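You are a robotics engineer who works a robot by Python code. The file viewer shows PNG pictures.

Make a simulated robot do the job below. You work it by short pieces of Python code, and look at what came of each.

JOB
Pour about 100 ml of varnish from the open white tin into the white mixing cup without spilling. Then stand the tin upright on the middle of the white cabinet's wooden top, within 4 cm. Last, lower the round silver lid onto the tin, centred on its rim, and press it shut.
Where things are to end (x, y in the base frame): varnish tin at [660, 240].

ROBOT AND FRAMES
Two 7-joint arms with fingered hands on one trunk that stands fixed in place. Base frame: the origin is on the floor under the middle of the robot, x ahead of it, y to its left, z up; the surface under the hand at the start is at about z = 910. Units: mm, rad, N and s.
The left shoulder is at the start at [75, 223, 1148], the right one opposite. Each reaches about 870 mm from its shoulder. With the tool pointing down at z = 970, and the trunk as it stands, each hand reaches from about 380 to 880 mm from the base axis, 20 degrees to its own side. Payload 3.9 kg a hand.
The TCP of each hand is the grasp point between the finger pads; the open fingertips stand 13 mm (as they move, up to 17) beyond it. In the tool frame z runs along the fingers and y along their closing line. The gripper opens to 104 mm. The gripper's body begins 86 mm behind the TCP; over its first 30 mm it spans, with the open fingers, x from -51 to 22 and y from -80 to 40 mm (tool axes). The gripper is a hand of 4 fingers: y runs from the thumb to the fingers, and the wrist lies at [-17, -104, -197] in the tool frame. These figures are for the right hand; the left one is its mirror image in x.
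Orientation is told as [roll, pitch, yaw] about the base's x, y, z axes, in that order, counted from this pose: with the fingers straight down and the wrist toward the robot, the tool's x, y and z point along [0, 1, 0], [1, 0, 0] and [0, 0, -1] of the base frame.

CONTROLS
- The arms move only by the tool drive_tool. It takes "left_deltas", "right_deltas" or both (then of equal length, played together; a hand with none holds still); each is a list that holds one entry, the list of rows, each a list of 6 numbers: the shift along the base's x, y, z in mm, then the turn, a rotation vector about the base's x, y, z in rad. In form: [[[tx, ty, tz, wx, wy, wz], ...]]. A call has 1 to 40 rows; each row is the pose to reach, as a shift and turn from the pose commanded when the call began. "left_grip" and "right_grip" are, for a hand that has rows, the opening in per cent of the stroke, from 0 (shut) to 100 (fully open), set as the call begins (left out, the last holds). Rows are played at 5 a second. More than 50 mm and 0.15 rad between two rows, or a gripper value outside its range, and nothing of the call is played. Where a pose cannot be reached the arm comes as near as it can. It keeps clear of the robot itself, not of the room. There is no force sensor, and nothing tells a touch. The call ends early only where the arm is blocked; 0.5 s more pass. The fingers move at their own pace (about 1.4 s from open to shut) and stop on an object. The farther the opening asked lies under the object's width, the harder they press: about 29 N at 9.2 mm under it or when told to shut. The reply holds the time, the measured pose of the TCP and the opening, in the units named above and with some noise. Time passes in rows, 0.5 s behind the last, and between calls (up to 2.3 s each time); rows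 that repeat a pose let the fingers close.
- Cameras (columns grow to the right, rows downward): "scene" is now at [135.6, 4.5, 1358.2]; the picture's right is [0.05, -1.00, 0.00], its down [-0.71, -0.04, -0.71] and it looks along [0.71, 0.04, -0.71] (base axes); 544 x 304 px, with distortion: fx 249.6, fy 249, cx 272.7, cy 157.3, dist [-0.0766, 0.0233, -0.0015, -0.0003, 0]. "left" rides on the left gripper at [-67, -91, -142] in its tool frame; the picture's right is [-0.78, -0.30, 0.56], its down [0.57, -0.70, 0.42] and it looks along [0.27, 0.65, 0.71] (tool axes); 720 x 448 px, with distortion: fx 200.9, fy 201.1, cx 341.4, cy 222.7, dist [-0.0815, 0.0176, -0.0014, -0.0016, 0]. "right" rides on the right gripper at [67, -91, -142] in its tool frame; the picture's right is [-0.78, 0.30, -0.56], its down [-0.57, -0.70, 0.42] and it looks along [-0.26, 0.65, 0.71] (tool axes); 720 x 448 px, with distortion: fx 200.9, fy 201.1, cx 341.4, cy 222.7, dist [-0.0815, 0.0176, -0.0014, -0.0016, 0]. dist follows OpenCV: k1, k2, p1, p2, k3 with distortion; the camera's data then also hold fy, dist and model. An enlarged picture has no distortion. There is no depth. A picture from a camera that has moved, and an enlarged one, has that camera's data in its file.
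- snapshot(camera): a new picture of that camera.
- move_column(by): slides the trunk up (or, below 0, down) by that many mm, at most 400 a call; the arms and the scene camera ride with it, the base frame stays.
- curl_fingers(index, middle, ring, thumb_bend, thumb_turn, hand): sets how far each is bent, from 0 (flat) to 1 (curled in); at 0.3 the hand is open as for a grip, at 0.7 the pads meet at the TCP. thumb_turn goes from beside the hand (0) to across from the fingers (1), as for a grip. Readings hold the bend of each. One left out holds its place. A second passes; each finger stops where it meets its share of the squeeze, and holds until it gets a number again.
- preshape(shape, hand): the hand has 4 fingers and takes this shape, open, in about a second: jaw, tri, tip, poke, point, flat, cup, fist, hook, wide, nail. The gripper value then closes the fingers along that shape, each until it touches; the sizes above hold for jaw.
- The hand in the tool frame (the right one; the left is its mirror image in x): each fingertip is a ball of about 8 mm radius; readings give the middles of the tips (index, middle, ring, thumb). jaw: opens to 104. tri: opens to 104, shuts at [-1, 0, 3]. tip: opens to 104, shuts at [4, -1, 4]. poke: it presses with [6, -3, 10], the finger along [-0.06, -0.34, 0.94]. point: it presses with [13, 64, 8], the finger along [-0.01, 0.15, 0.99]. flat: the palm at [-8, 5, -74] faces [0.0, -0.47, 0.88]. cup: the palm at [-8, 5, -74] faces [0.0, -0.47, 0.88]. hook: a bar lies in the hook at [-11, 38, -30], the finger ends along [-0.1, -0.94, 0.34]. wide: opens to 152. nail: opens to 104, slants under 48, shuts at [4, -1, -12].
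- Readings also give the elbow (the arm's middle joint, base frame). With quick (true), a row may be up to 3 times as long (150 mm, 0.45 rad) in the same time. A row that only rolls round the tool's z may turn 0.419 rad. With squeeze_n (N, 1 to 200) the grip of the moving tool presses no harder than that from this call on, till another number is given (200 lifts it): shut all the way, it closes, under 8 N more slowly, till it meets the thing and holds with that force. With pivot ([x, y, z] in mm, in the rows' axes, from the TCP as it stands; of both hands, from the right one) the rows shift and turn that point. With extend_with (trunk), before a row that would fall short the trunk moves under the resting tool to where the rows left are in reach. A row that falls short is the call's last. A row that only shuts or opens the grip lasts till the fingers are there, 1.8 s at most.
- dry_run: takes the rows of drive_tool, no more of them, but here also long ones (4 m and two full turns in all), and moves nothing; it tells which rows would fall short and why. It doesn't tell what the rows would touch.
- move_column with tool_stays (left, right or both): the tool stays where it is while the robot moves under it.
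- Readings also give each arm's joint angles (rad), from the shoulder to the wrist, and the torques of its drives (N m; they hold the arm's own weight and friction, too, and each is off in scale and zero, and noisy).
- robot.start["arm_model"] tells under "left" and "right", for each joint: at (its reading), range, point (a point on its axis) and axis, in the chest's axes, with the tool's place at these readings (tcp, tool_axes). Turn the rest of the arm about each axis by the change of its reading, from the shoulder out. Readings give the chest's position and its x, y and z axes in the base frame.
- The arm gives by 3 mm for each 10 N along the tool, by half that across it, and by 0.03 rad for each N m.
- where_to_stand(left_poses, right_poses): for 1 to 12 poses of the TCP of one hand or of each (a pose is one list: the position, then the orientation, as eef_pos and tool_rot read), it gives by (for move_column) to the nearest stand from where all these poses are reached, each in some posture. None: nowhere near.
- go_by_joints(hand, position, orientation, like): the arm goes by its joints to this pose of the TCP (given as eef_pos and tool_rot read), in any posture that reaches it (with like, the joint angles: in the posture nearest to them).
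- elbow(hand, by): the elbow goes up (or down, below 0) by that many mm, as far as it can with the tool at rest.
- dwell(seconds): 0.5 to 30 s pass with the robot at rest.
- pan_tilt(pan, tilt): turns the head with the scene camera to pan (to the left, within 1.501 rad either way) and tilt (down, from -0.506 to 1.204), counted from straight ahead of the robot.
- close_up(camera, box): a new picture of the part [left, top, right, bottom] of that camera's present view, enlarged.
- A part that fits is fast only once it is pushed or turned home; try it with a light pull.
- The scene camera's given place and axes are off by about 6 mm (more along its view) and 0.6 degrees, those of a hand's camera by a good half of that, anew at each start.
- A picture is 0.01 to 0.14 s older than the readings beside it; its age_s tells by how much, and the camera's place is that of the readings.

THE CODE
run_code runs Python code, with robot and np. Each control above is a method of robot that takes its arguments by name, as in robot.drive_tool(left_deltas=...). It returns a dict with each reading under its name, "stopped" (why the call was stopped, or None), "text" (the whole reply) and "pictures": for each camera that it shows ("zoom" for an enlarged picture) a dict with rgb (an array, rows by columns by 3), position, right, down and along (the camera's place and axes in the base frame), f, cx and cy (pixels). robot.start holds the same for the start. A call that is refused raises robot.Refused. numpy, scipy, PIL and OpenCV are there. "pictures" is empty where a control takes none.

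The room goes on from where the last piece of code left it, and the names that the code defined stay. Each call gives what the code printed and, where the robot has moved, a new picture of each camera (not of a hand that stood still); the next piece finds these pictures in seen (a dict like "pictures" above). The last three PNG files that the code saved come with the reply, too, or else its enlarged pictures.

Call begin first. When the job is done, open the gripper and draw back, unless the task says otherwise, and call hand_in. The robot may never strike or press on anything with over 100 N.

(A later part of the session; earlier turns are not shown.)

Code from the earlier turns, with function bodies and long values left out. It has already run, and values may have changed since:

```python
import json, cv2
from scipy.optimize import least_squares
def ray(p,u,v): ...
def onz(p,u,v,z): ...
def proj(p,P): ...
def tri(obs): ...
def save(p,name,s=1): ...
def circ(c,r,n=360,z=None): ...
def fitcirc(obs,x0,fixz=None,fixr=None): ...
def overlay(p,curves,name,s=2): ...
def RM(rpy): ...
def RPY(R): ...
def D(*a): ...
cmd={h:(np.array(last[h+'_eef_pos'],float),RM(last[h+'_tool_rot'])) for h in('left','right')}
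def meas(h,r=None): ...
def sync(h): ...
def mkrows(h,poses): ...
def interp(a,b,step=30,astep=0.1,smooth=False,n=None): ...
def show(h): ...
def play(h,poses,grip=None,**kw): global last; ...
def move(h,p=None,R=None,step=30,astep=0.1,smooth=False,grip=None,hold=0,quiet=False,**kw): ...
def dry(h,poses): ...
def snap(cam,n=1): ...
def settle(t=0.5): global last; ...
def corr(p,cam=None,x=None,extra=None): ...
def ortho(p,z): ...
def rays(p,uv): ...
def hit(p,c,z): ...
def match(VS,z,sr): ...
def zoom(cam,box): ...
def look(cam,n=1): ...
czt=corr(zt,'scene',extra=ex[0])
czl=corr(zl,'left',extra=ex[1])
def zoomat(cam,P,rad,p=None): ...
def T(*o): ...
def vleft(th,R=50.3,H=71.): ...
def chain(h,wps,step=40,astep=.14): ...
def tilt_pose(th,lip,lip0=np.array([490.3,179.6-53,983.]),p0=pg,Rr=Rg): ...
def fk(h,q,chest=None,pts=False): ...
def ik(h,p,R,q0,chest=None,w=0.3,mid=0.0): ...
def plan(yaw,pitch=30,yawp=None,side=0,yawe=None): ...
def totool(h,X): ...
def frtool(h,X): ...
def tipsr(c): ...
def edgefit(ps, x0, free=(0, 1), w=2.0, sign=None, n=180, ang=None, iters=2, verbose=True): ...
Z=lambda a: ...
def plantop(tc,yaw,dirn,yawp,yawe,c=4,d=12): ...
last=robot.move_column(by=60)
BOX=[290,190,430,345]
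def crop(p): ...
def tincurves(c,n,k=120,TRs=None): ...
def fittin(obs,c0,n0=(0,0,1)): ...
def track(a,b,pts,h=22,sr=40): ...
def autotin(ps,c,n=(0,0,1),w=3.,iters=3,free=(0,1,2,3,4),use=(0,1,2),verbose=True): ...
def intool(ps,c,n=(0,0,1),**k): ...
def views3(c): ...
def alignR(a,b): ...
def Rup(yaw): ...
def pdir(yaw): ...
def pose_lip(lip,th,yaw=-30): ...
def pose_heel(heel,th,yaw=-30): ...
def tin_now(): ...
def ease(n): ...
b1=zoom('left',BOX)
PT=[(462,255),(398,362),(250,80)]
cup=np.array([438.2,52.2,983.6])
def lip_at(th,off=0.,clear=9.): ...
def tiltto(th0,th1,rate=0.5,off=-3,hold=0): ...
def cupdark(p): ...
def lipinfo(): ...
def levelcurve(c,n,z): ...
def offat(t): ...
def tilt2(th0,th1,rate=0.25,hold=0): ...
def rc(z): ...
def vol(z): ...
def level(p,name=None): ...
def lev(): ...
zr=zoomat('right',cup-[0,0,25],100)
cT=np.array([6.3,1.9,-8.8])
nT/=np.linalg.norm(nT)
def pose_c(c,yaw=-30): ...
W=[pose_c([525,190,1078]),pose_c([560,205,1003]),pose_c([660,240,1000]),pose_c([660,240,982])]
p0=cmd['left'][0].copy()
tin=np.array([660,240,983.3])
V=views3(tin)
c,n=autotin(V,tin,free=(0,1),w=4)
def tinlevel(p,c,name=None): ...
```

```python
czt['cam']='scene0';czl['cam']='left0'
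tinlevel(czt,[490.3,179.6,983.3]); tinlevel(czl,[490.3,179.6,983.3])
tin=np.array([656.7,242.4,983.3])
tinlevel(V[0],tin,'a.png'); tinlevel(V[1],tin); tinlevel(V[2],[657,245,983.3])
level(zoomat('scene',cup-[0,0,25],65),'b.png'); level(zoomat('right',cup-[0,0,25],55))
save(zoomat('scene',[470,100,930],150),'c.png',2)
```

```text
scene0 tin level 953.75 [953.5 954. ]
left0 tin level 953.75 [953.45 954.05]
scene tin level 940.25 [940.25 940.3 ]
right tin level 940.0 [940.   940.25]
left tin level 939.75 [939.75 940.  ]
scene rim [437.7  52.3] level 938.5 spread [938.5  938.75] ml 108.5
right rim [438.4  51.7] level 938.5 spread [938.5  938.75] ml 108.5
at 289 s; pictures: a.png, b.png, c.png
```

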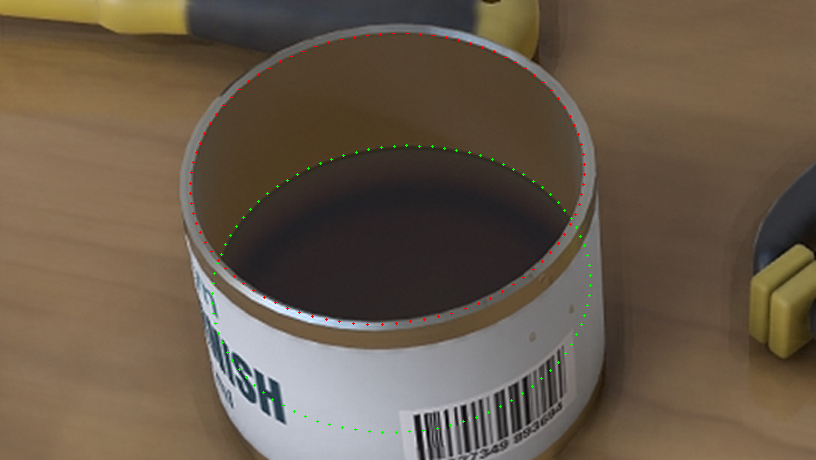

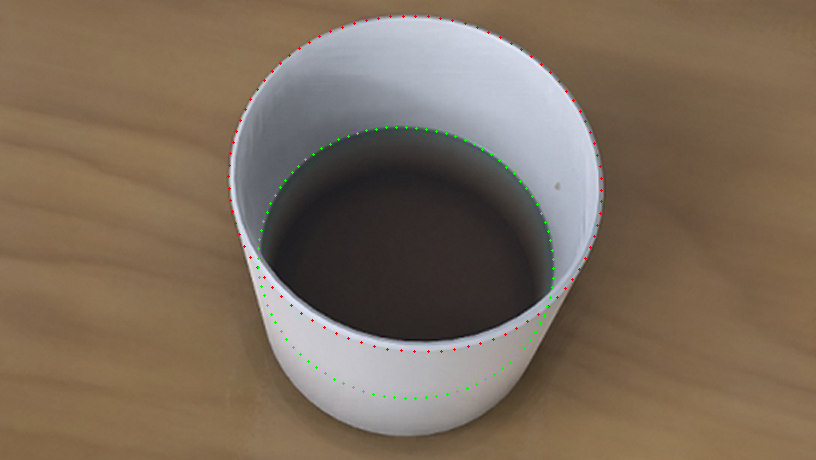

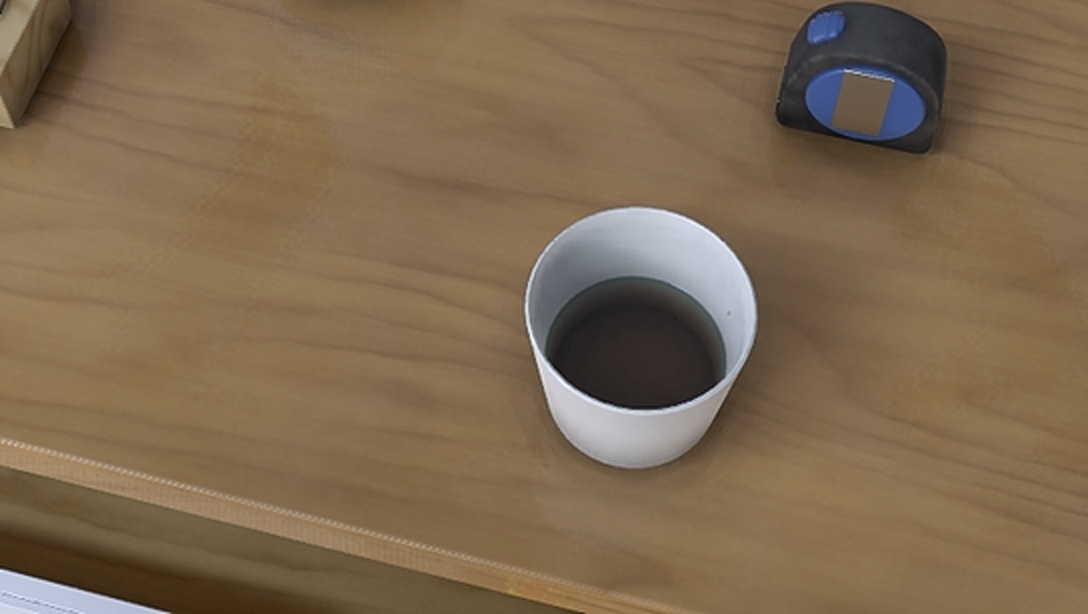

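```python
lid=np.array([529.,429.,951.2])
print(dry('left',chain('left',[(np.array([525,423,1040.]),RM(D(0,0,-5))),(np.array([525,423,950.]),RM(D(0,0,-5))),(np.array([525,423,1030.]),RM(D(0,0,-5))),(np.array([655,237,1020.]),RM(D(0,0,-5))),(np.array([655,237,985.]),RM(D(0,0,-5)))])))
move('left',[525,423,1010],RM(D(0,0,-5)),hold=1)
tp=np.array([680,50,1065.]); tR=RM(D(80,0,0))
qr=np.array(last['right_joint angles'])
for q00 in [qr,np.array([.5,.8,-.3,1.3,1.3,-.8,0.2]),np.array([.5,.8,-.3,1.3,-1.3,.8,-2.2]),np.array([.5,.8,-.3,1.3,-2,.8,-2.2]),np.array([.5,.8,.3,1.3,0,-.8,2.])]:
    qq,e,mg=ik('right',tp,tR,q00,w=0.2,mid=2); print(qq.round(2),round(e,1),round(mg,2),fk('right',qq,None,True)[2][3].round())
print(dry('right',chain('right',[(tp,tR)])))
zl=zoomat('left',lid,70); save(zl,'a.png',1.5)
zs=zoomat('scene',lid,75); save(zs,'b.png',2)
zr=zoomat('right',lid,60); save(zr,'c.png',1.5)
```

```text
every row is in reach
left fingertips at the last pose, as now bent (base frame): [[728.0, 217.0, 993.0], [731.0, 242.0, 992.0], [733.0, 267.0, 995.0], [580.0, 244.0, 992.0]]
left t 290.8 pos [525.5, 423.0, 1012.1] rpy [ 0.1 -0.1 -5. ] open 134.1 cmd [ 525.  423. 1010.] [ 0.  0. -5.] elbow [71.2, 464.2, 1237.0] q [-0.112, 1.009, -0.134, 1.874, 0.803, -0.89, 0.267] chest [1.5, -0.0, 1393.4]
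[ 0.45  0.18 -0.33  1.08 -1.57  0.54 -3.  ] 54.3 0.0 [ 231. -253. 1149.]
[ 0.53  0.22 -0.4   1.19  1.67 -0.52  0.18] 0.0 0.62 [ 251. -259. 1163.]
[ 0.45  0.18 -0.33  1.08 -1.57  0.54 -3.  ] 54.3 0.0 [ 231. -253. 1149.]
[ 0.45  0.18 -0.33  1.08 -1.57  0.54 -3.  ] 54.3 0.0 [ 231. -253. 1149.]
[ 0.52  0.19 -0.36  1.19  1.62 -0.54  0.18] 0.0 0.6 [ 248. -253. 1160.]
right hand would fall short: row 2, 3, 4, 5 (row 2: joint 7 at its end (1 is at the shoulder); short by 17.0 mm and 0.07 rad; another posture of the arm reaches the last pose; with extend_with the robot looks for a place from which the rows are in reach)
right fingertips at the last pose, as now bent (base frame): [[739.0, 56.0, 1077.0], [740.0, 53.0, 1055.0], [740.0, 44.0, 1032.0], [620.0, 52.0, 1066.0]]
at 291 s; pictures: scene, left, a.png, b.png, c.png
```

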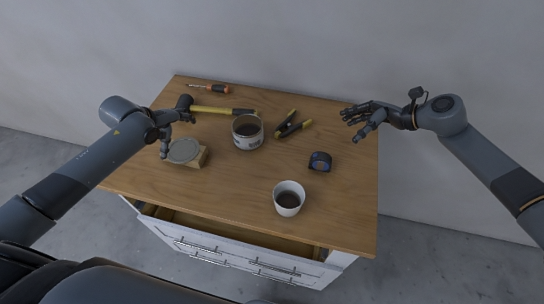

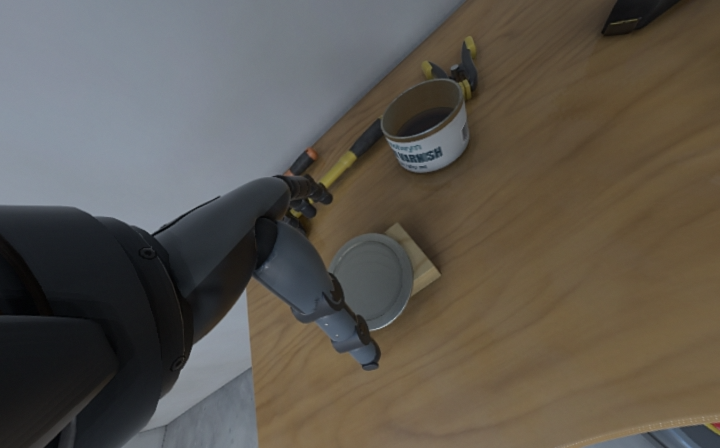

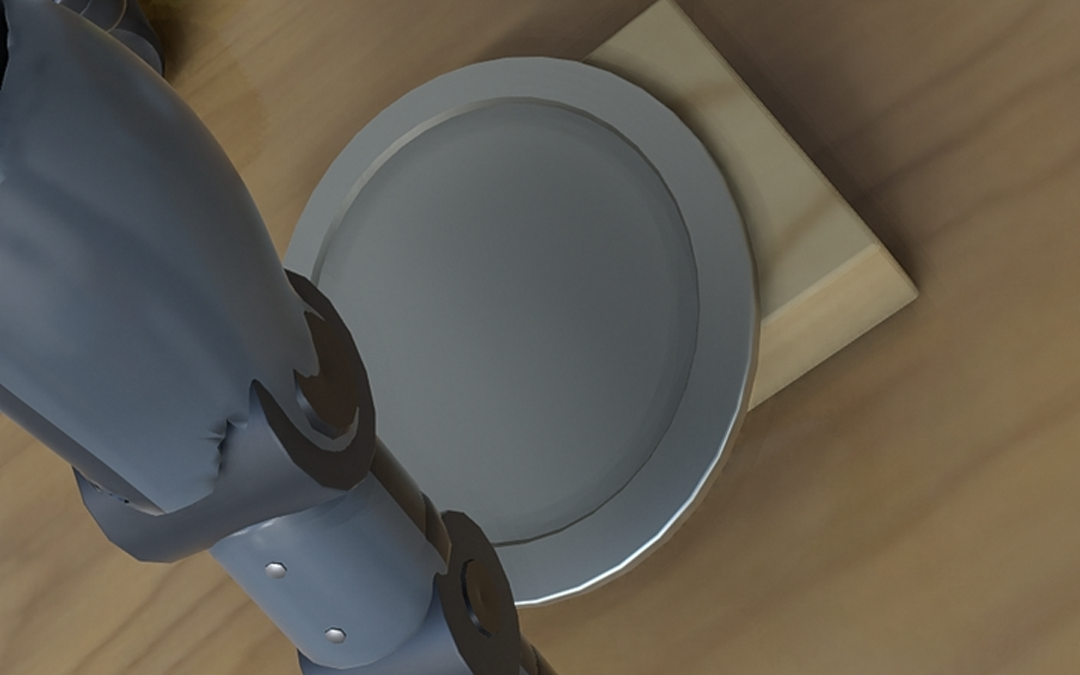

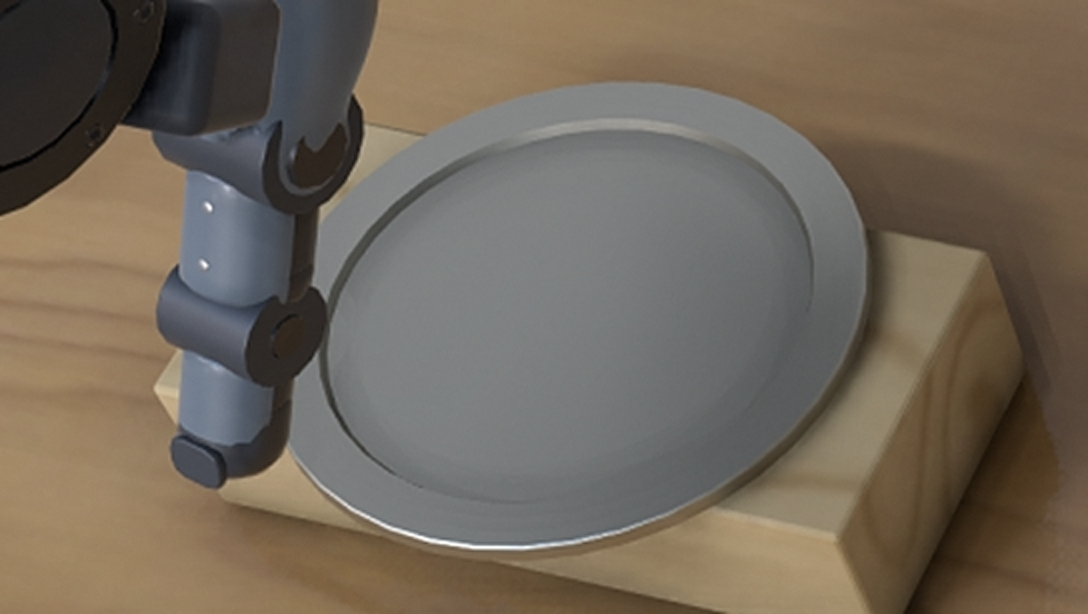

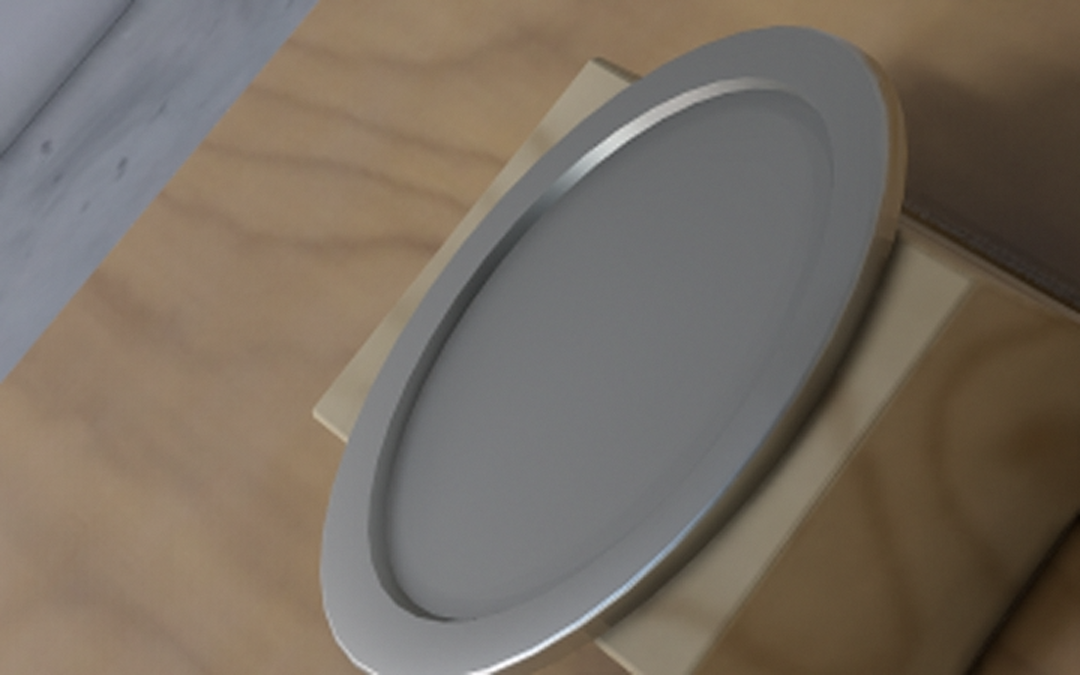

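```python
hp=np.array([560,-200,1260.]); hR=RM(D(65,0,0))
print(dry('right',chain('right',[(hp,RM(D(45,10,0)))])))
move('right',hp,RM(D(45,10,0)))
ql=ik('right',hp,hR,np.array([.5,.8,-.3,1.6,1.6,-.8,0.2]),w=0.2,mid=2); print(ql)
last=robot.go_by_joints(hand='right',position=list(map(float,hp)),orientation=list(map(float,RPY(hR))),like=list(map(float,ql[0])))
print(last['stopped']); cmd['right']=(hp,hR); show('right')
tp=np.array([680,30,1070.]); tR=RM(D(78,0,0))
t=dry('right',chain('right',[(tp+[0,-30,50],tR),(tp,tR)])); print(t)
if 'every row' in t:
    move('right',tp+[0,-30,50],tR); move('right',tp,tR,step=15,hold=2)
zr=zoomat('right',lid,60); save(zr,'a.png',1.5)
zr2=zoomat('right',tin-[0,0,20],65); save(zr2,'b.png',1.5)
```

```text
every row is in reach
right fingertips at the last pose, as now bent (base frame): [[620.0, -189.0, 1257.0], [618.0, -204.0, 1240.0], [615.0, -224.0, 1226.0], [501.0, -199.0, 1271.0]]
right t 292.9 pos [558.8, -199.8, 1259.8] rpy [44.9  9.9 -0.1] open 103.7 cmd [ 560. -200. 1260.] [45. 10.  0.] elbow [170.3, -499.3, 1396.6] q [0.609, 1.506, -0.635, 1.742, -1.084, 0.791, -2.651] chest [-1.5, 0.4, 1392.2]
(array([ 0.11433401,  0.85513587,  0.0903264 ,  2.08273115,  1.54726632,
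       -0.95346082,  0.78231409]), np.float64(0.0031307129505703), np.float64(0.43053885321991725))
None
right t 297.1 pos [559.6, -199.5, 1261.2] rpy [65.2  0.2  0.1] open 103.7 cmd [ 560. -200. 1260.] [65.  0.  0.] elbow [122.3, -486.2, 1284.1] q [0.105, 1.168, -0.037, 2.082, 1.782, -0.689, 0.75] chest [0.6, 0.3, 1393.0]
every row is in reach
right fingertips at the last pose, as now bent (base frame): [[739.0, 35.0, 1081.0], [740.0, 32.0, 1058.0], [740.0, 23.0, 1036.0], [620.0, 31.0, 1070.0]]
right t 299.7 pos [680.6, -0.7, 1120.0] rpy [77.8  0.1 -0.1] open 103.7 cmd [ 680.    0. 1120.] [78.  0.  0.] elbow [252.6, -331.2, 1184.5] q [0.55, 0.496, -0.541, 1.429, 1.641, -0.445, 0.487] chest [-1.0, -1.1, 1391.8]
right t 301.1 pos [681.3, 29.0, 1071.3] rpy [77.8  0.1 -0.1] open 103.7 cmd [ 680.   30. 1070.] [78.  0.  0.] elbow [254.6, -288.6, 1171.2] q [0.553, 0.347, -0.504, 1.251, 1.716, -0.461, 0.258] chest [-0.7, -0.7, 1391.8]
at 301 s; pictures: scene, right, a.png, b.png
```

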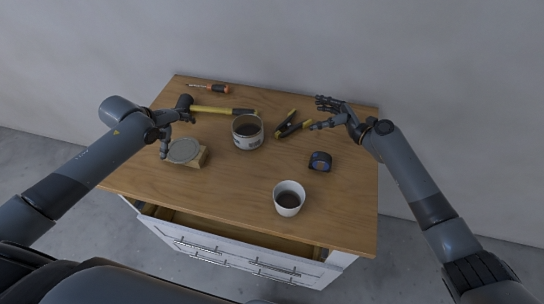

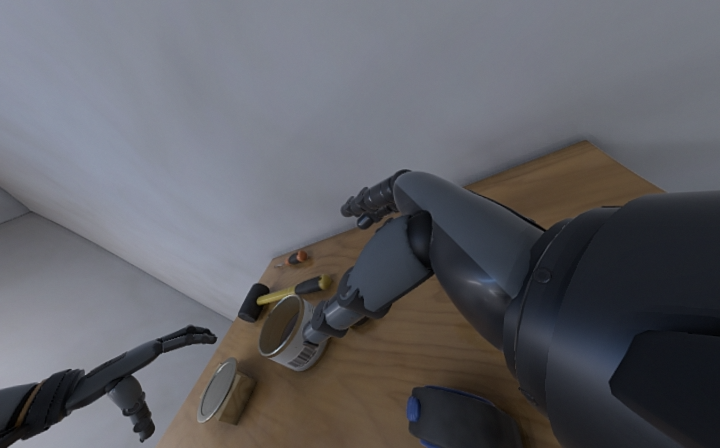

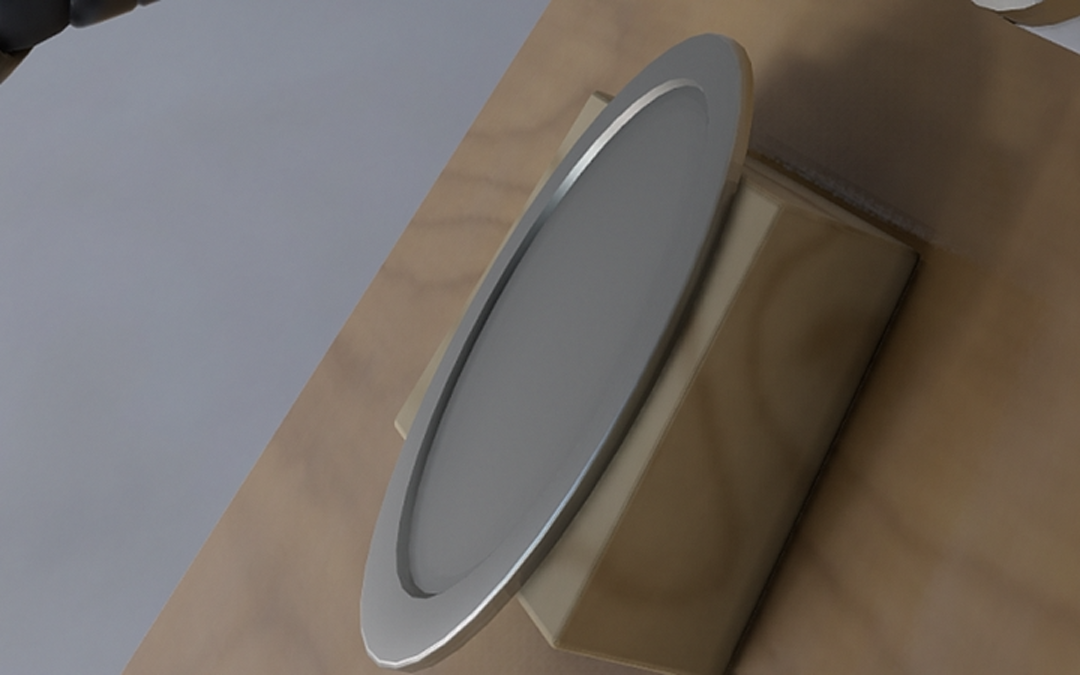

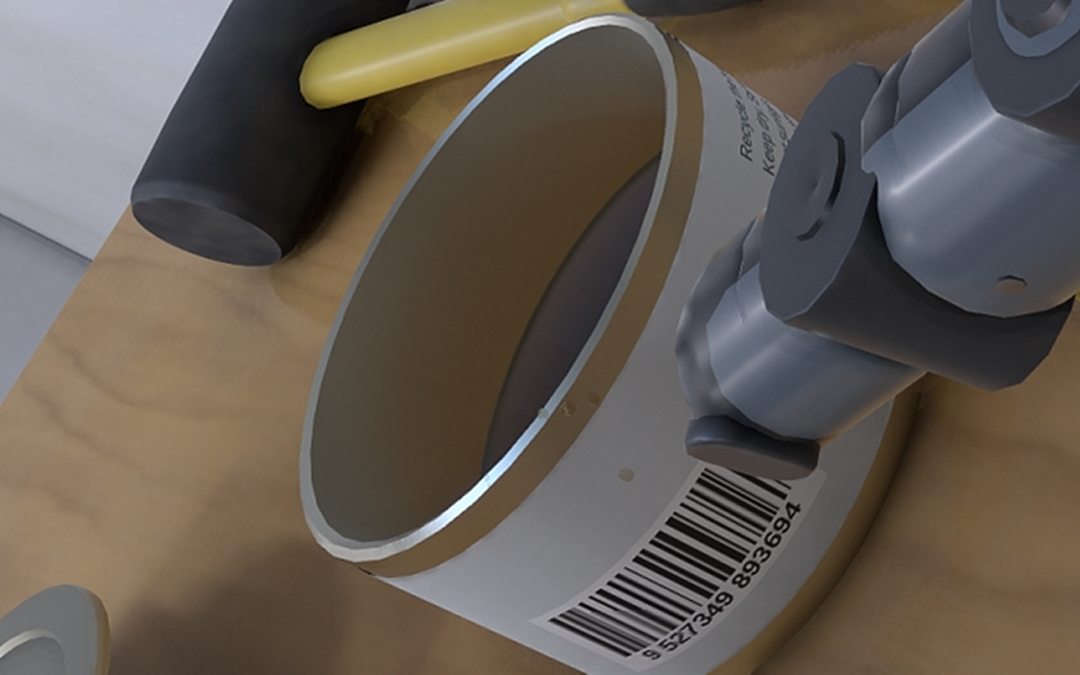

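```python
move('right',grip=0,hold=0,quiet=True); settle(0.5)
LR=[(55.5,0.),(45.6,0.),(55.5,-3.)]
def autolid(ps,c,n=(0,0,1),w=2.,iters=3,free=(0,1,2,3,4),verbose=True,fitr=False):
    x=np.r_[c,n[0]/n[2],n[1]/n[2],0,0].astype(float); free=list(free)+([5,6] if fitr else [])
    for it in range(iters):
        nn=np.array([x[3],x[4],1.]);nn/=np.linalg.norm(nn)
        cs,rad=tincurves(x[:3],nn,180,[(LR[0][0]+x[5],0),(LR[1][0]+x[6],0)]); obs=[]
        ww=w if it<iters-1 else min(w,1.2)
        for p in ps:
            g=cv2.GaussianBlur(p['rgb'].astype(np.float32),(0,0),0.8); H,W=g.shape[:2]; dr=np.linspace(-ww,ww,41)
            for k in(0,1):
                v=p['position']-cs[k]; v/=np.linalg.norm(v,axis=1)[:,None]; facing=(v*rad).sum(1)
                P=cs[k][:,None]+dr[None,:,None]*rad[:,None]
                uv=proj(p,P.reshape(-1,3)).reshape(len(rad),41,2).astype(np.float32)
                pr=cv2.remap(g,uv[...,0],uv[...,1],cv2.INTER_LINEAR,borderMode=cv2.BORDER_REPLICATE)
                dd=np.linalg.norm(np.gradient(pr,axis=1),axis=2); kk=dd.argmax(1); U=uv[np.arange(len(rad)),kk]
                con=np.array([np.linalg.norm(pr[i,min(40,j+6)]-pr[i,max(0,j-6)]) for i,j in enumerate(kk)])
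                vis=(facing<0.05) if k==0 else (facing>-0.05)
                ok=vis&(kk>1)&(kk<39)&(U[:,0]>2)&(U[:,0]<W-3)&(U[:,1]>2)&(U[:,1]<H-3)&(con>(10 if k==0 else 5))
                if ok.sum(): obs.append((p,k,U[ok]))
        def res(y):
            xx=x.copy(); xx[free]=y; n_=np.array([xx[3],xx[4],1.]);n_/=np.linalg.norm(n_); o=[]
            for p,k,U in obs:
                cc=xx[:3]; d_=rays(p,U)@np.array([p['right'],p['down'],p['along']])
                X=p['position']+d_*(((cc-p['position'])@n_)/(d_@n_))[:,None]
                o.append(np.linalg.norm(X-cc,axis=1)-LR[k][0]-xx[5+k])
            return np.concatenate(o)
        o=least_squares(res,x[free],loss='cauchy',f_scale=.4,x_scale=np.array([1,1,1,.02,.02,1,1])[free]); x[free]=o.x
    nn=np.array([x[3],x[4],1.]);nn/=np.linalg.norm(nn)
    if verbose: print('lid',x[:3].round(1),'lean',np.degrees(nn[:2]).round(1),'dr',x[5:].round(2),'med',np.median(np.abs(o.fun)).round(2),len(o.fun))
    return x[:3],nn
VL=[zoomat('scene',lid,75),zoomat('right',lid,60),zoomat('left',lid,70)]
for p in VL: autolid([p],lid,free=(0,1),w=3,fitr=True)
c,n=autolid(VL,lid,w=3,fitr=True)
for p,nm in zip(VL,'abc'):
    c1,_=autolid([p],lid,free=(0,1),w=3,verbose=False); overlay(p,tincurves(c1,[0,0,1],90,LR)[0],nm+'.png',1.5 if nm!='a' else 2)
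```

```text
lid [528.6 427.7 951.2] lean [0. 0.] dr [0.24 0.31] med 0.1 136
lid [527.8 429.6 951.2] lean [0. 0.] dr [0.04 0.15] med 0.19 105
lid [528.5 429.5 951.2] lean [0. 0.] dr [ 0.06 -0.04] med 0.08 148
lid [528.2 429.2 951.3] lean [0.2 0. ] dr [ 0.16 -0.22] med 0.26 360
at 306 s; pictures: scene, right, a.png, b.png, c.png
```

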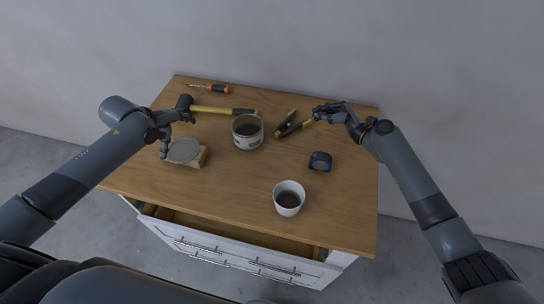

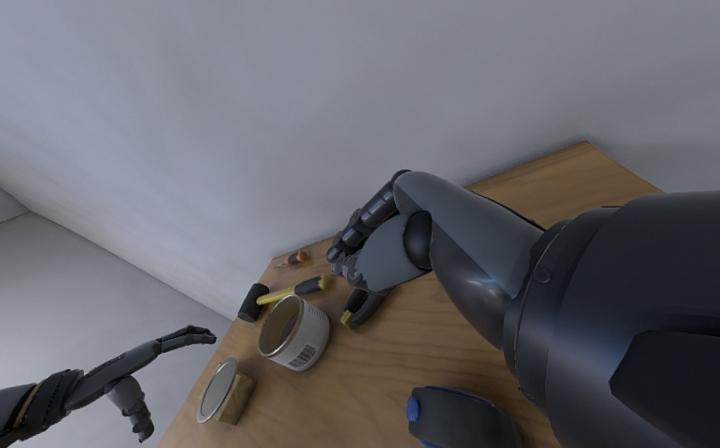

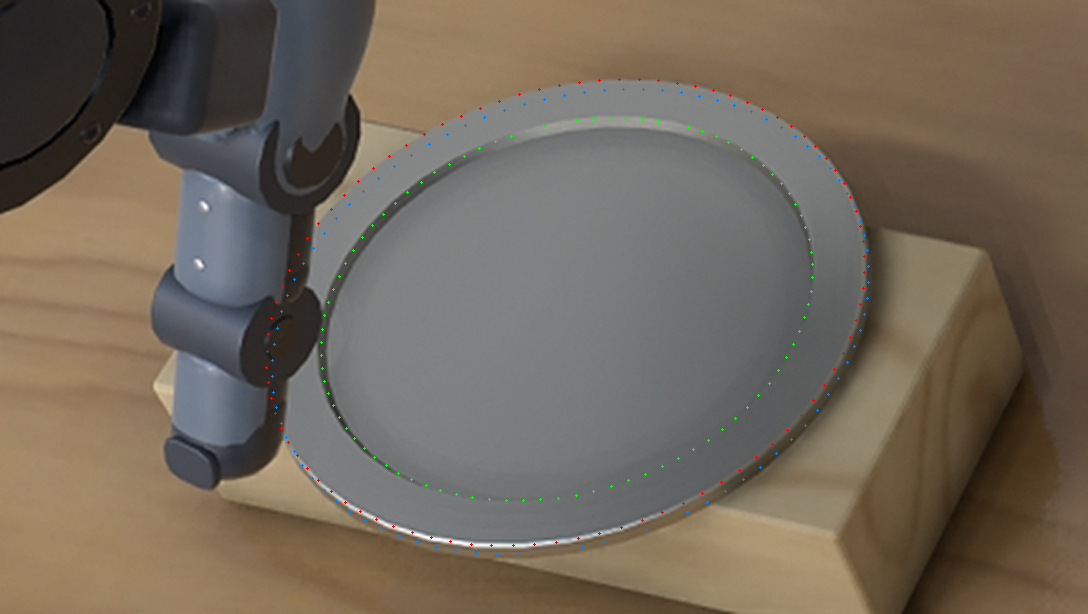

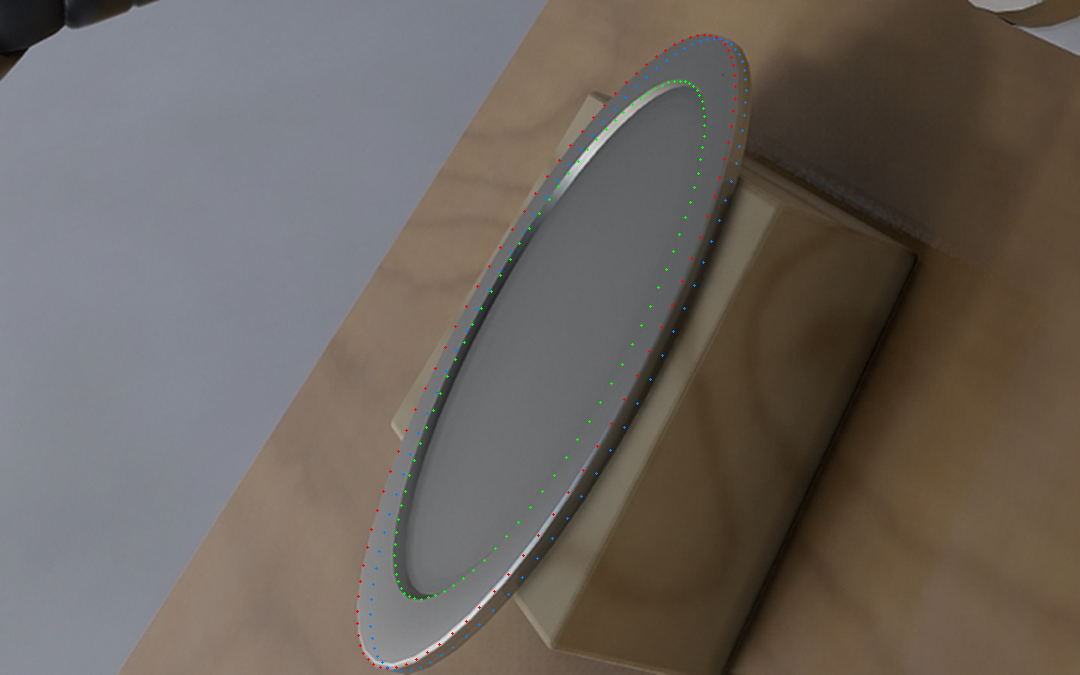

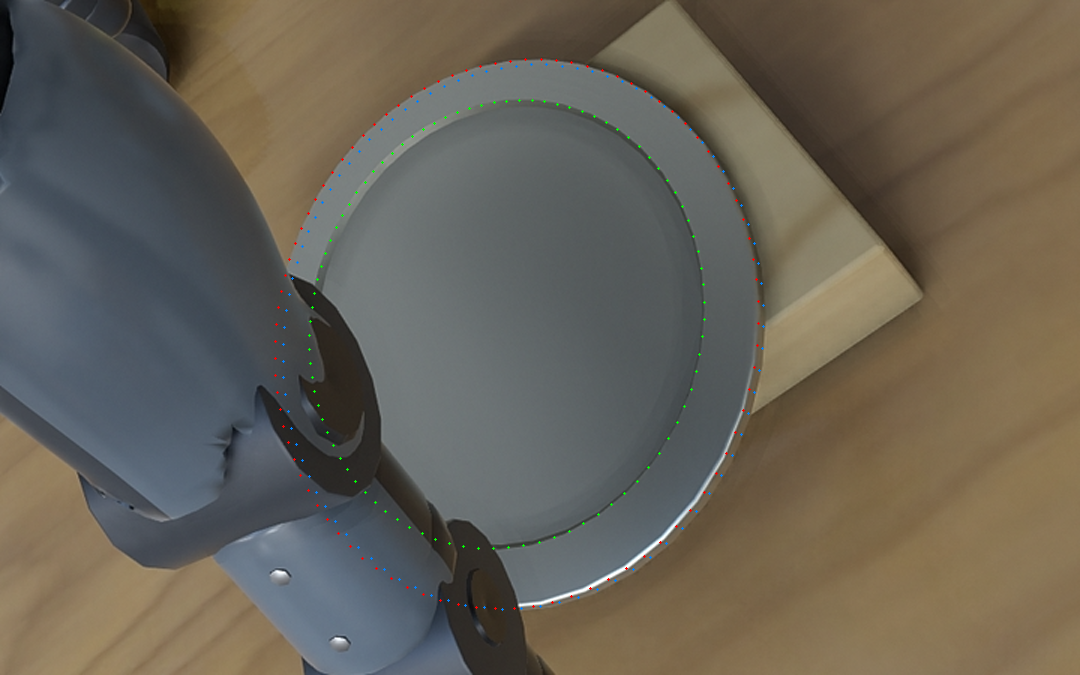

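```python
lid=np.array([528.4,429.2,951.2])
Rl=RM(D(0,0,-5)); pl=lid-Rl@np.array([6,1,-3.3])
move('left',pl+[0,0,25],Rl,step=10,grip=90)
move('left',pl,step=5,hold=1,grip=90); settle(0.5)
move('left',grip=82,quiet=True); settle(0.5); show('left'); tipsr(lid)
VL=[zoomat('scene',lid,85),zoomat('right',lid,80),zoomat('left',lid,80)]
c,n=autolid(VL,lid,w=3); print(totool('left',c).round(1))
for p,nm in zip(VL,'abc'): save(p,nm+'.png',1.5)
```

```text
left t 306.9 pos [527.6, 423.5, 972.8] rpy [ 0.1 -0.1 -5.1] open 136.8 cmd [526.9 423.3 972.9] [ 0.  0. -5.] elbow [74.9, 457.2, 1222.0] q [-0.089, 0.953, -0.197, 1.787, 0.756, -0.824, 0.241] chest [0.5, 0.7, 1392.2]
left t 308.3 pos [528.0, 424.1, 948.4] rpy [ 0.1 -0.1 -5.1] open 136.8 cmd [526.9 423.3 947.9] [ 0.  0. -5.] elbow [78.9, 447.8, 1209.0] q [-0.075, 0.916, -0.232, 1.724, 0.733, -0.778, 0.22] chest [0.4, 0.7, 1392.2]
left t 310.6 pos [527.9, 424.1, 948.6] rpy [ 0.1 -0.1 -5. ] open 125.2 cmd [526.9 423.3 947.9] [ 0.  0. -5.] elbow [78.9, 447.8, 1209.0] q [-0.075, 0.916, -0.232, 1.724, 0.733, -0.778, 0.222] chest [0.3, 0.6, 1392.2]
tips [[-12.5, 69.2, -2.0], [11.1, 69.6, -2.5], [36.1, 70.5, -5.3], [0.4, -71.0, -3.8]] bend [0.25, 0.24, 0.23, 0.0, 0.97] open 125.2 r [71.4 69.8 76.9 71.2] z [951. 951. 954. 952.]
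lid [528.1 429.4 951.2] lean [ 0.6 -0.3] dr [0. 0.] med 0.33 274
[ 5.3 -0.3 -2.6]
at 311 s; pictures: scene, left, a.png, b.png, c.png
```

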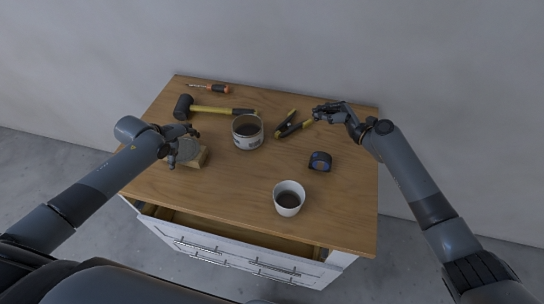

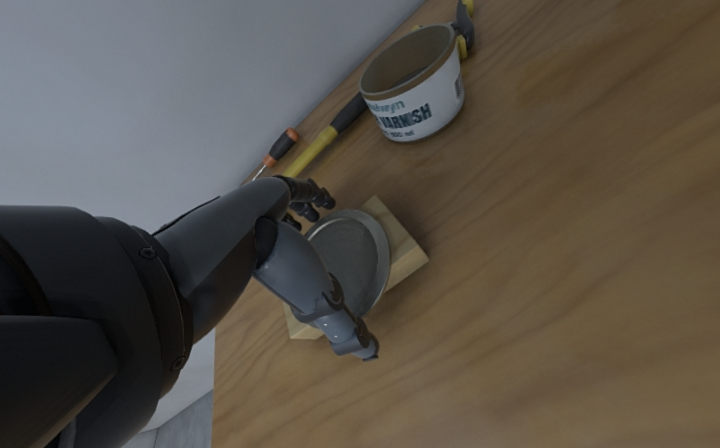

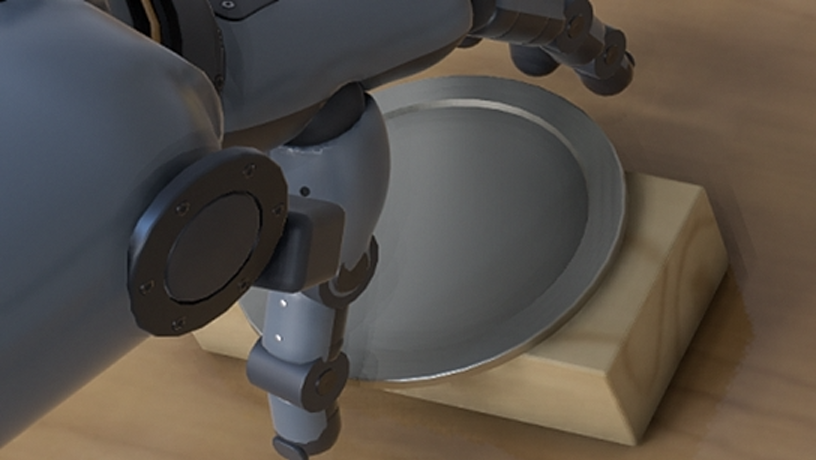

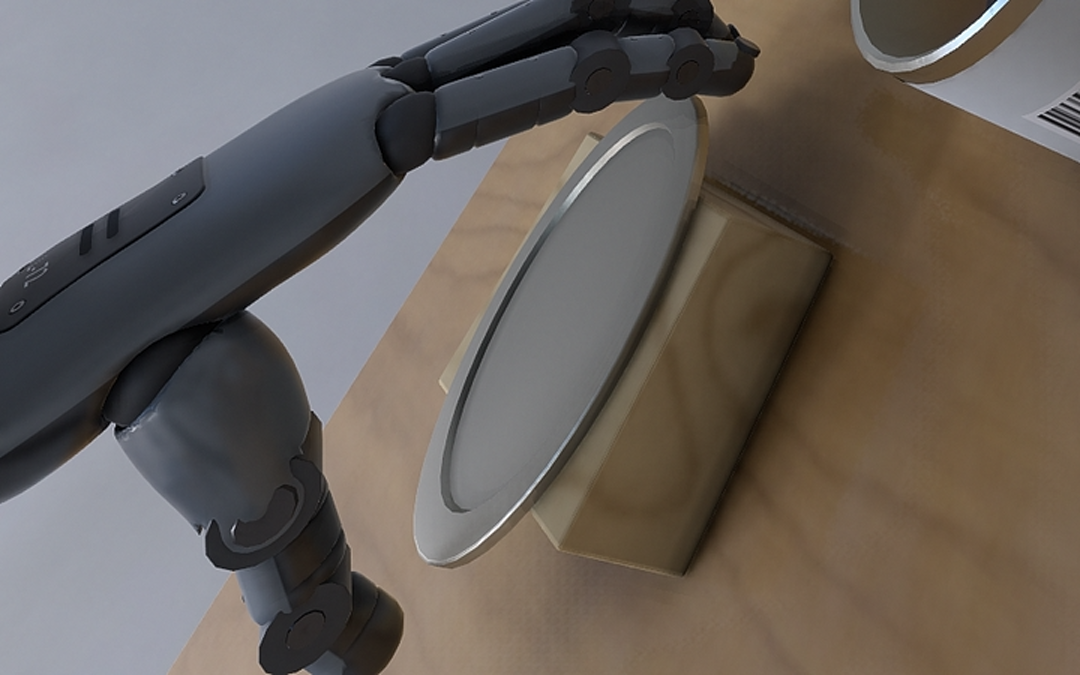

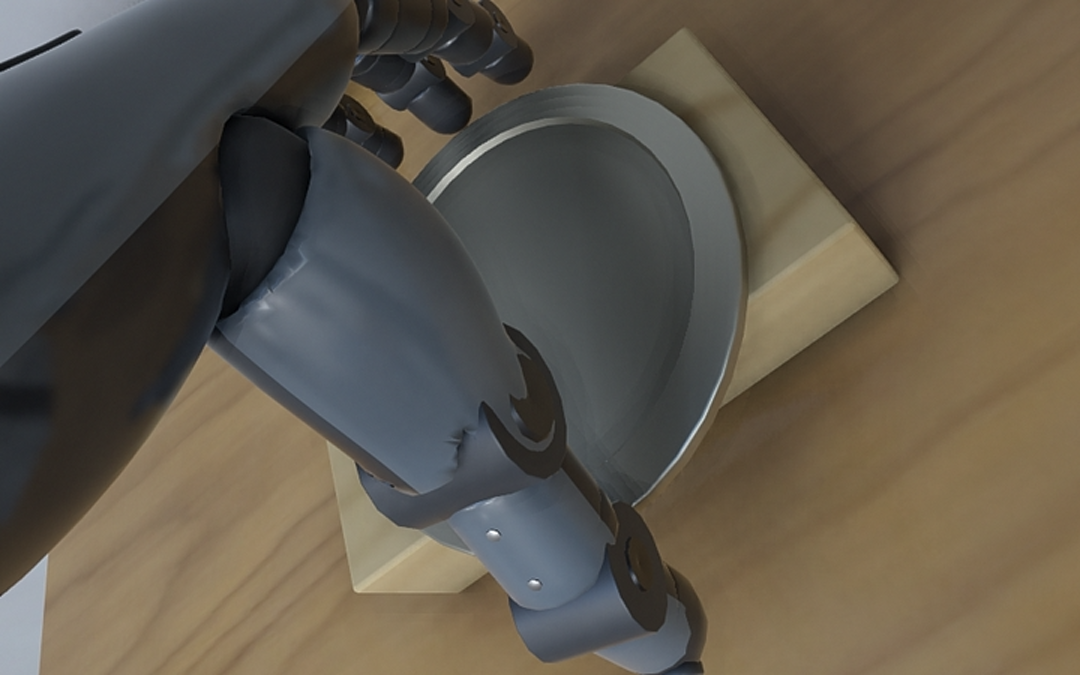

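```python
pl=pl+[-1,0,-2]
move('left',pl,grip=78,quiet=True); settle(0.5); tipsr(lid)
for i in range(3):
    move('left',grip=0,squeeze_n=12,quiet=True); tipsr(lid); print(last['t'],last['left_eef_pos'])
settle(1); tipsr(lid)
def lidviews(c): return [zoomat('scene',c,85),zoomat('right',c,80),zoomat('left',c,80)]
def lidtool(V,c,n=(0,0,1),**k):
    c,n=autolid(V,c,n,**k); F=frtool('left',last['left_fingertips'])
    print('   in tool',totool('left',c).round(1),np.degrees(n@meas('left')[1])[:2].round(1),'tip depth',((F-c)@n).round(1),'r',np.linalg.norm(np.cross(F-c,n),axis=1).round(1)); return c,n
VL=lidviews(lid); c,n=lidtool(VL,lid,w=3)
move('left',pl+[0,0,8],step=2,hold=1); settle(0.5); tipsr(lid)
VL=lidviews(c+[0,0,7]); c,n=lidtool(VL,c+[0,0,7],n,w=4,iters=4)
for p,nm in zip(VL,'abc'): overlay(p,tincurves(c,n,90,LR[:2])[0],nm+'.png',1.5)
```

```text
tips [[-12.7, 65.9, -1.8], [11.2, 67.2, -0.6], [35.5, 66.7, -3.6], [-0.6, -67.9, -2.2]] bend [0.27, 0.26, 0.25, 0.07, 0.97] open 118.1 r [66.5 65.1 70.7 70.5] z [949. 948. 951. 949.]
tips [[-12.2, 60.2, 2.6], [10.3, 61.5, 2.9], [35.2, 56.8, -0.3], [0.2, -60.8, 1.4]] bend [0.3, 0.29, 0.32, 0.26, 0.98] open 106.3 r [62.4 61.4 63.8 61.4] z [946. 946. 949. 947.]
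313.1 [527.6, 423.8, 948.8]
tips [[-12.1, 61.3, 2.3], [10.3, 61.5, 2.9], [35.2, 56.8, -0.3], [0.2, -60.8, 1.4]] bend [0.29, 0.29, 0.32, 0.35, 0.98] open 106.3 r [63.4 61.3 63.7 61.5] z [946. 946. 949. 947.]
313.4 [527.5, 423.8, 948.4]
tips [[-12.1, 61.3, 2.3], [10.3, 61.5, 2.9], [35.2, 56.8, -0.3], [0.2, -60.8, 1.4]] bend [0.29, 0.29, 0.32, 0.35, 0.98] open 106.3 r [63.4 61.4 63.8 61.4] z [946. 946. 949. 947.]
313.7 [527.6, 423.8, 948.4]
tips [[-12.1, 61.3, 2.3], [10.3, 61.5, 2.9], [35.2, 56.8, -0.3], [0.2, -60.8, 1.4]] bend [0.29, 0.29, 0.32, 0.35, 0.98] open 106.3 r [63.4 61.4 63.8 61.4] z [946. 946. 949. 947.]
lid [527.7 430.3 951. ] lean [ 0.8 -0.8] dr [0. 0.] med 0.38 293
   in tool [ 6.5 -0.5 -2.6] [-0.6  0.9] tip depth [-3.7 -4.6 -1.7 -4.9] r [64.6 62.2 64.1 60.6]
left t 315.9 pos [526.6, 423.3, 954.5] rpy [ 0.1 -0.1 -5. ] open 104.1 cmd [525.9 423.3 953.9] [ 0.  0. -5.] elbow [74.0, 451.3, 1210.3] q [-0.084, 0.925, -0.222, 1.745, 0.737, -0.791, 0.229] chest [-0.4, -0.8, 1391.8]
tips [[-12.0, 59.3, 3.4], [11.7, 61.1, 2.6], [34.2, 56.3, 1.8], [0.2, -60.8, 1.4]] bend [0.3, 0.29, 0.33, 0.3, 0.98] open 104.9 r [60.7 60.1 61.9 62.4] z [951. 952. 952. 953.]
lid [527.1 432.5 955. ] lean [-1.6 -4.5] dr [0. 0.] med 0.4 285
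   in tool [ 9.  -0.2 -0.8] [-4.5 -1.2] tip depth [-3.7 -4.9 -5.8 -0.3] r [63.2 61.3 61.7 61.2]
at 316 s; pictures: scene, left, a.png, b.png, c.png
```

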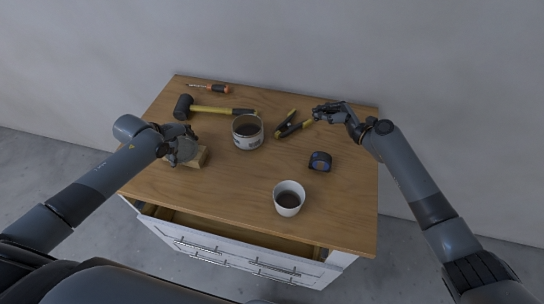

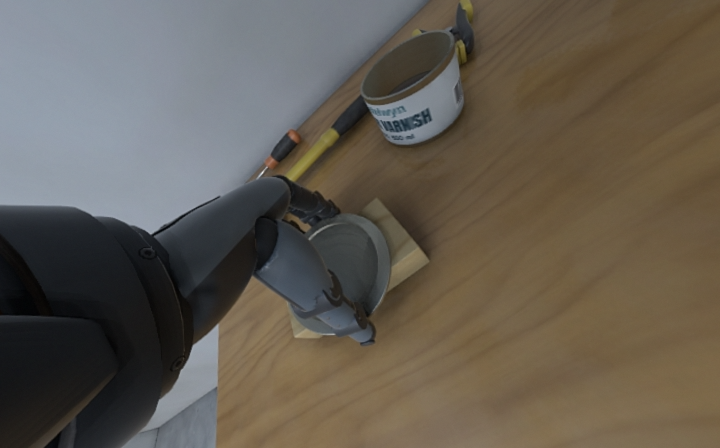

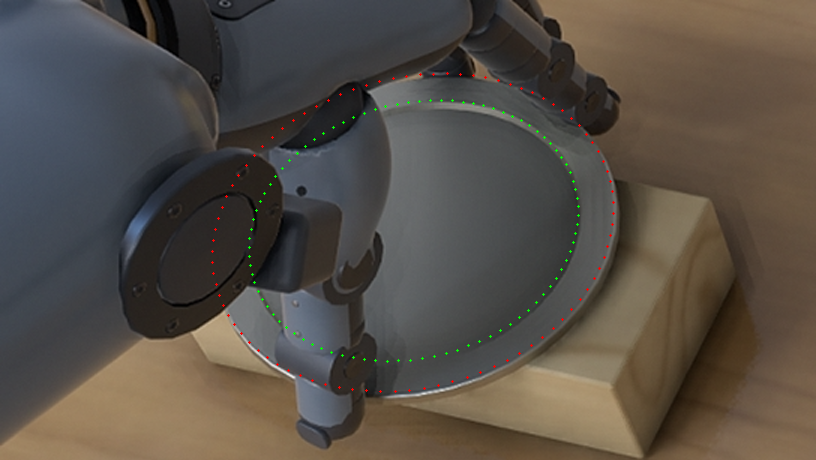

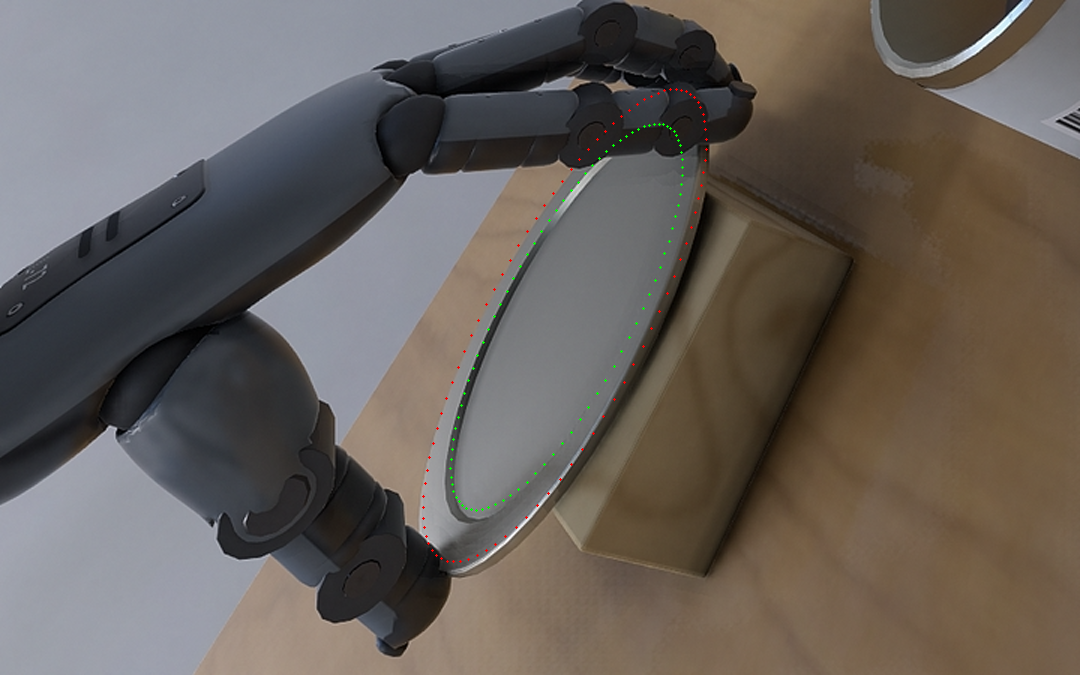

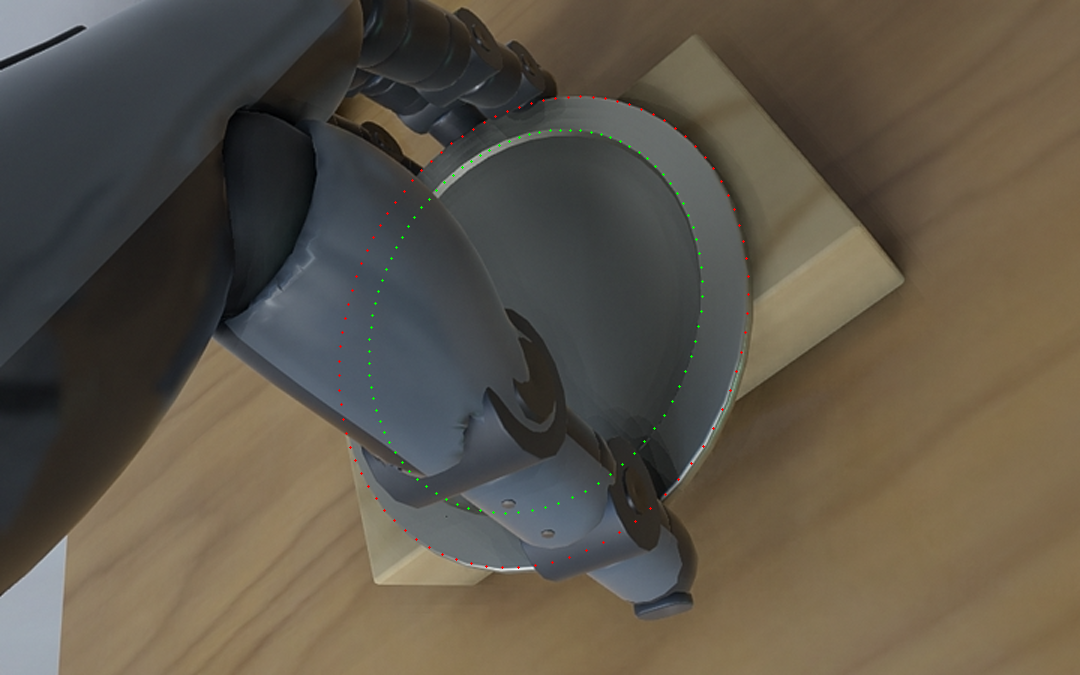

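```python
F=frtool('left',last['left_fingertips'])
a=zoomat('right',F[3]+[8,0,0],22); b=zoomat('right',F[0],22); c3=zoomat('right',[528,380,950],35)
overlay(a,[circ(F[3],8,40),F[3][None]],'a.png',1.3); overlay(b,[circ(F[0],8,40),F[0][None]],'b.png',1.3); save(c3,'c.png',1.3)
for p in VL: autolid([p],c,n,free=(0,1,2,3,4),w=3)
autolid(VL[:2],c,n,w=3)
```

```text
lid [523.8 429.  958.4] lean [-2.3 -3.5] dr [0. 0.] med 0.18 115
lid [526.5 426.2 957.6] lean [-2.  -3.5] dr [0. 0.] med 0.34 68
lid [526.7 432.7 955.2] lean [-2.  -3.4] dr [0. 0.] med 0.1 133
lid [525.5 430.4 956. ] lean [-2.1 -3.7] dr [0. 0.] med 0.28 179
at 316 s; pictures: a.png, b.png, c.png
```

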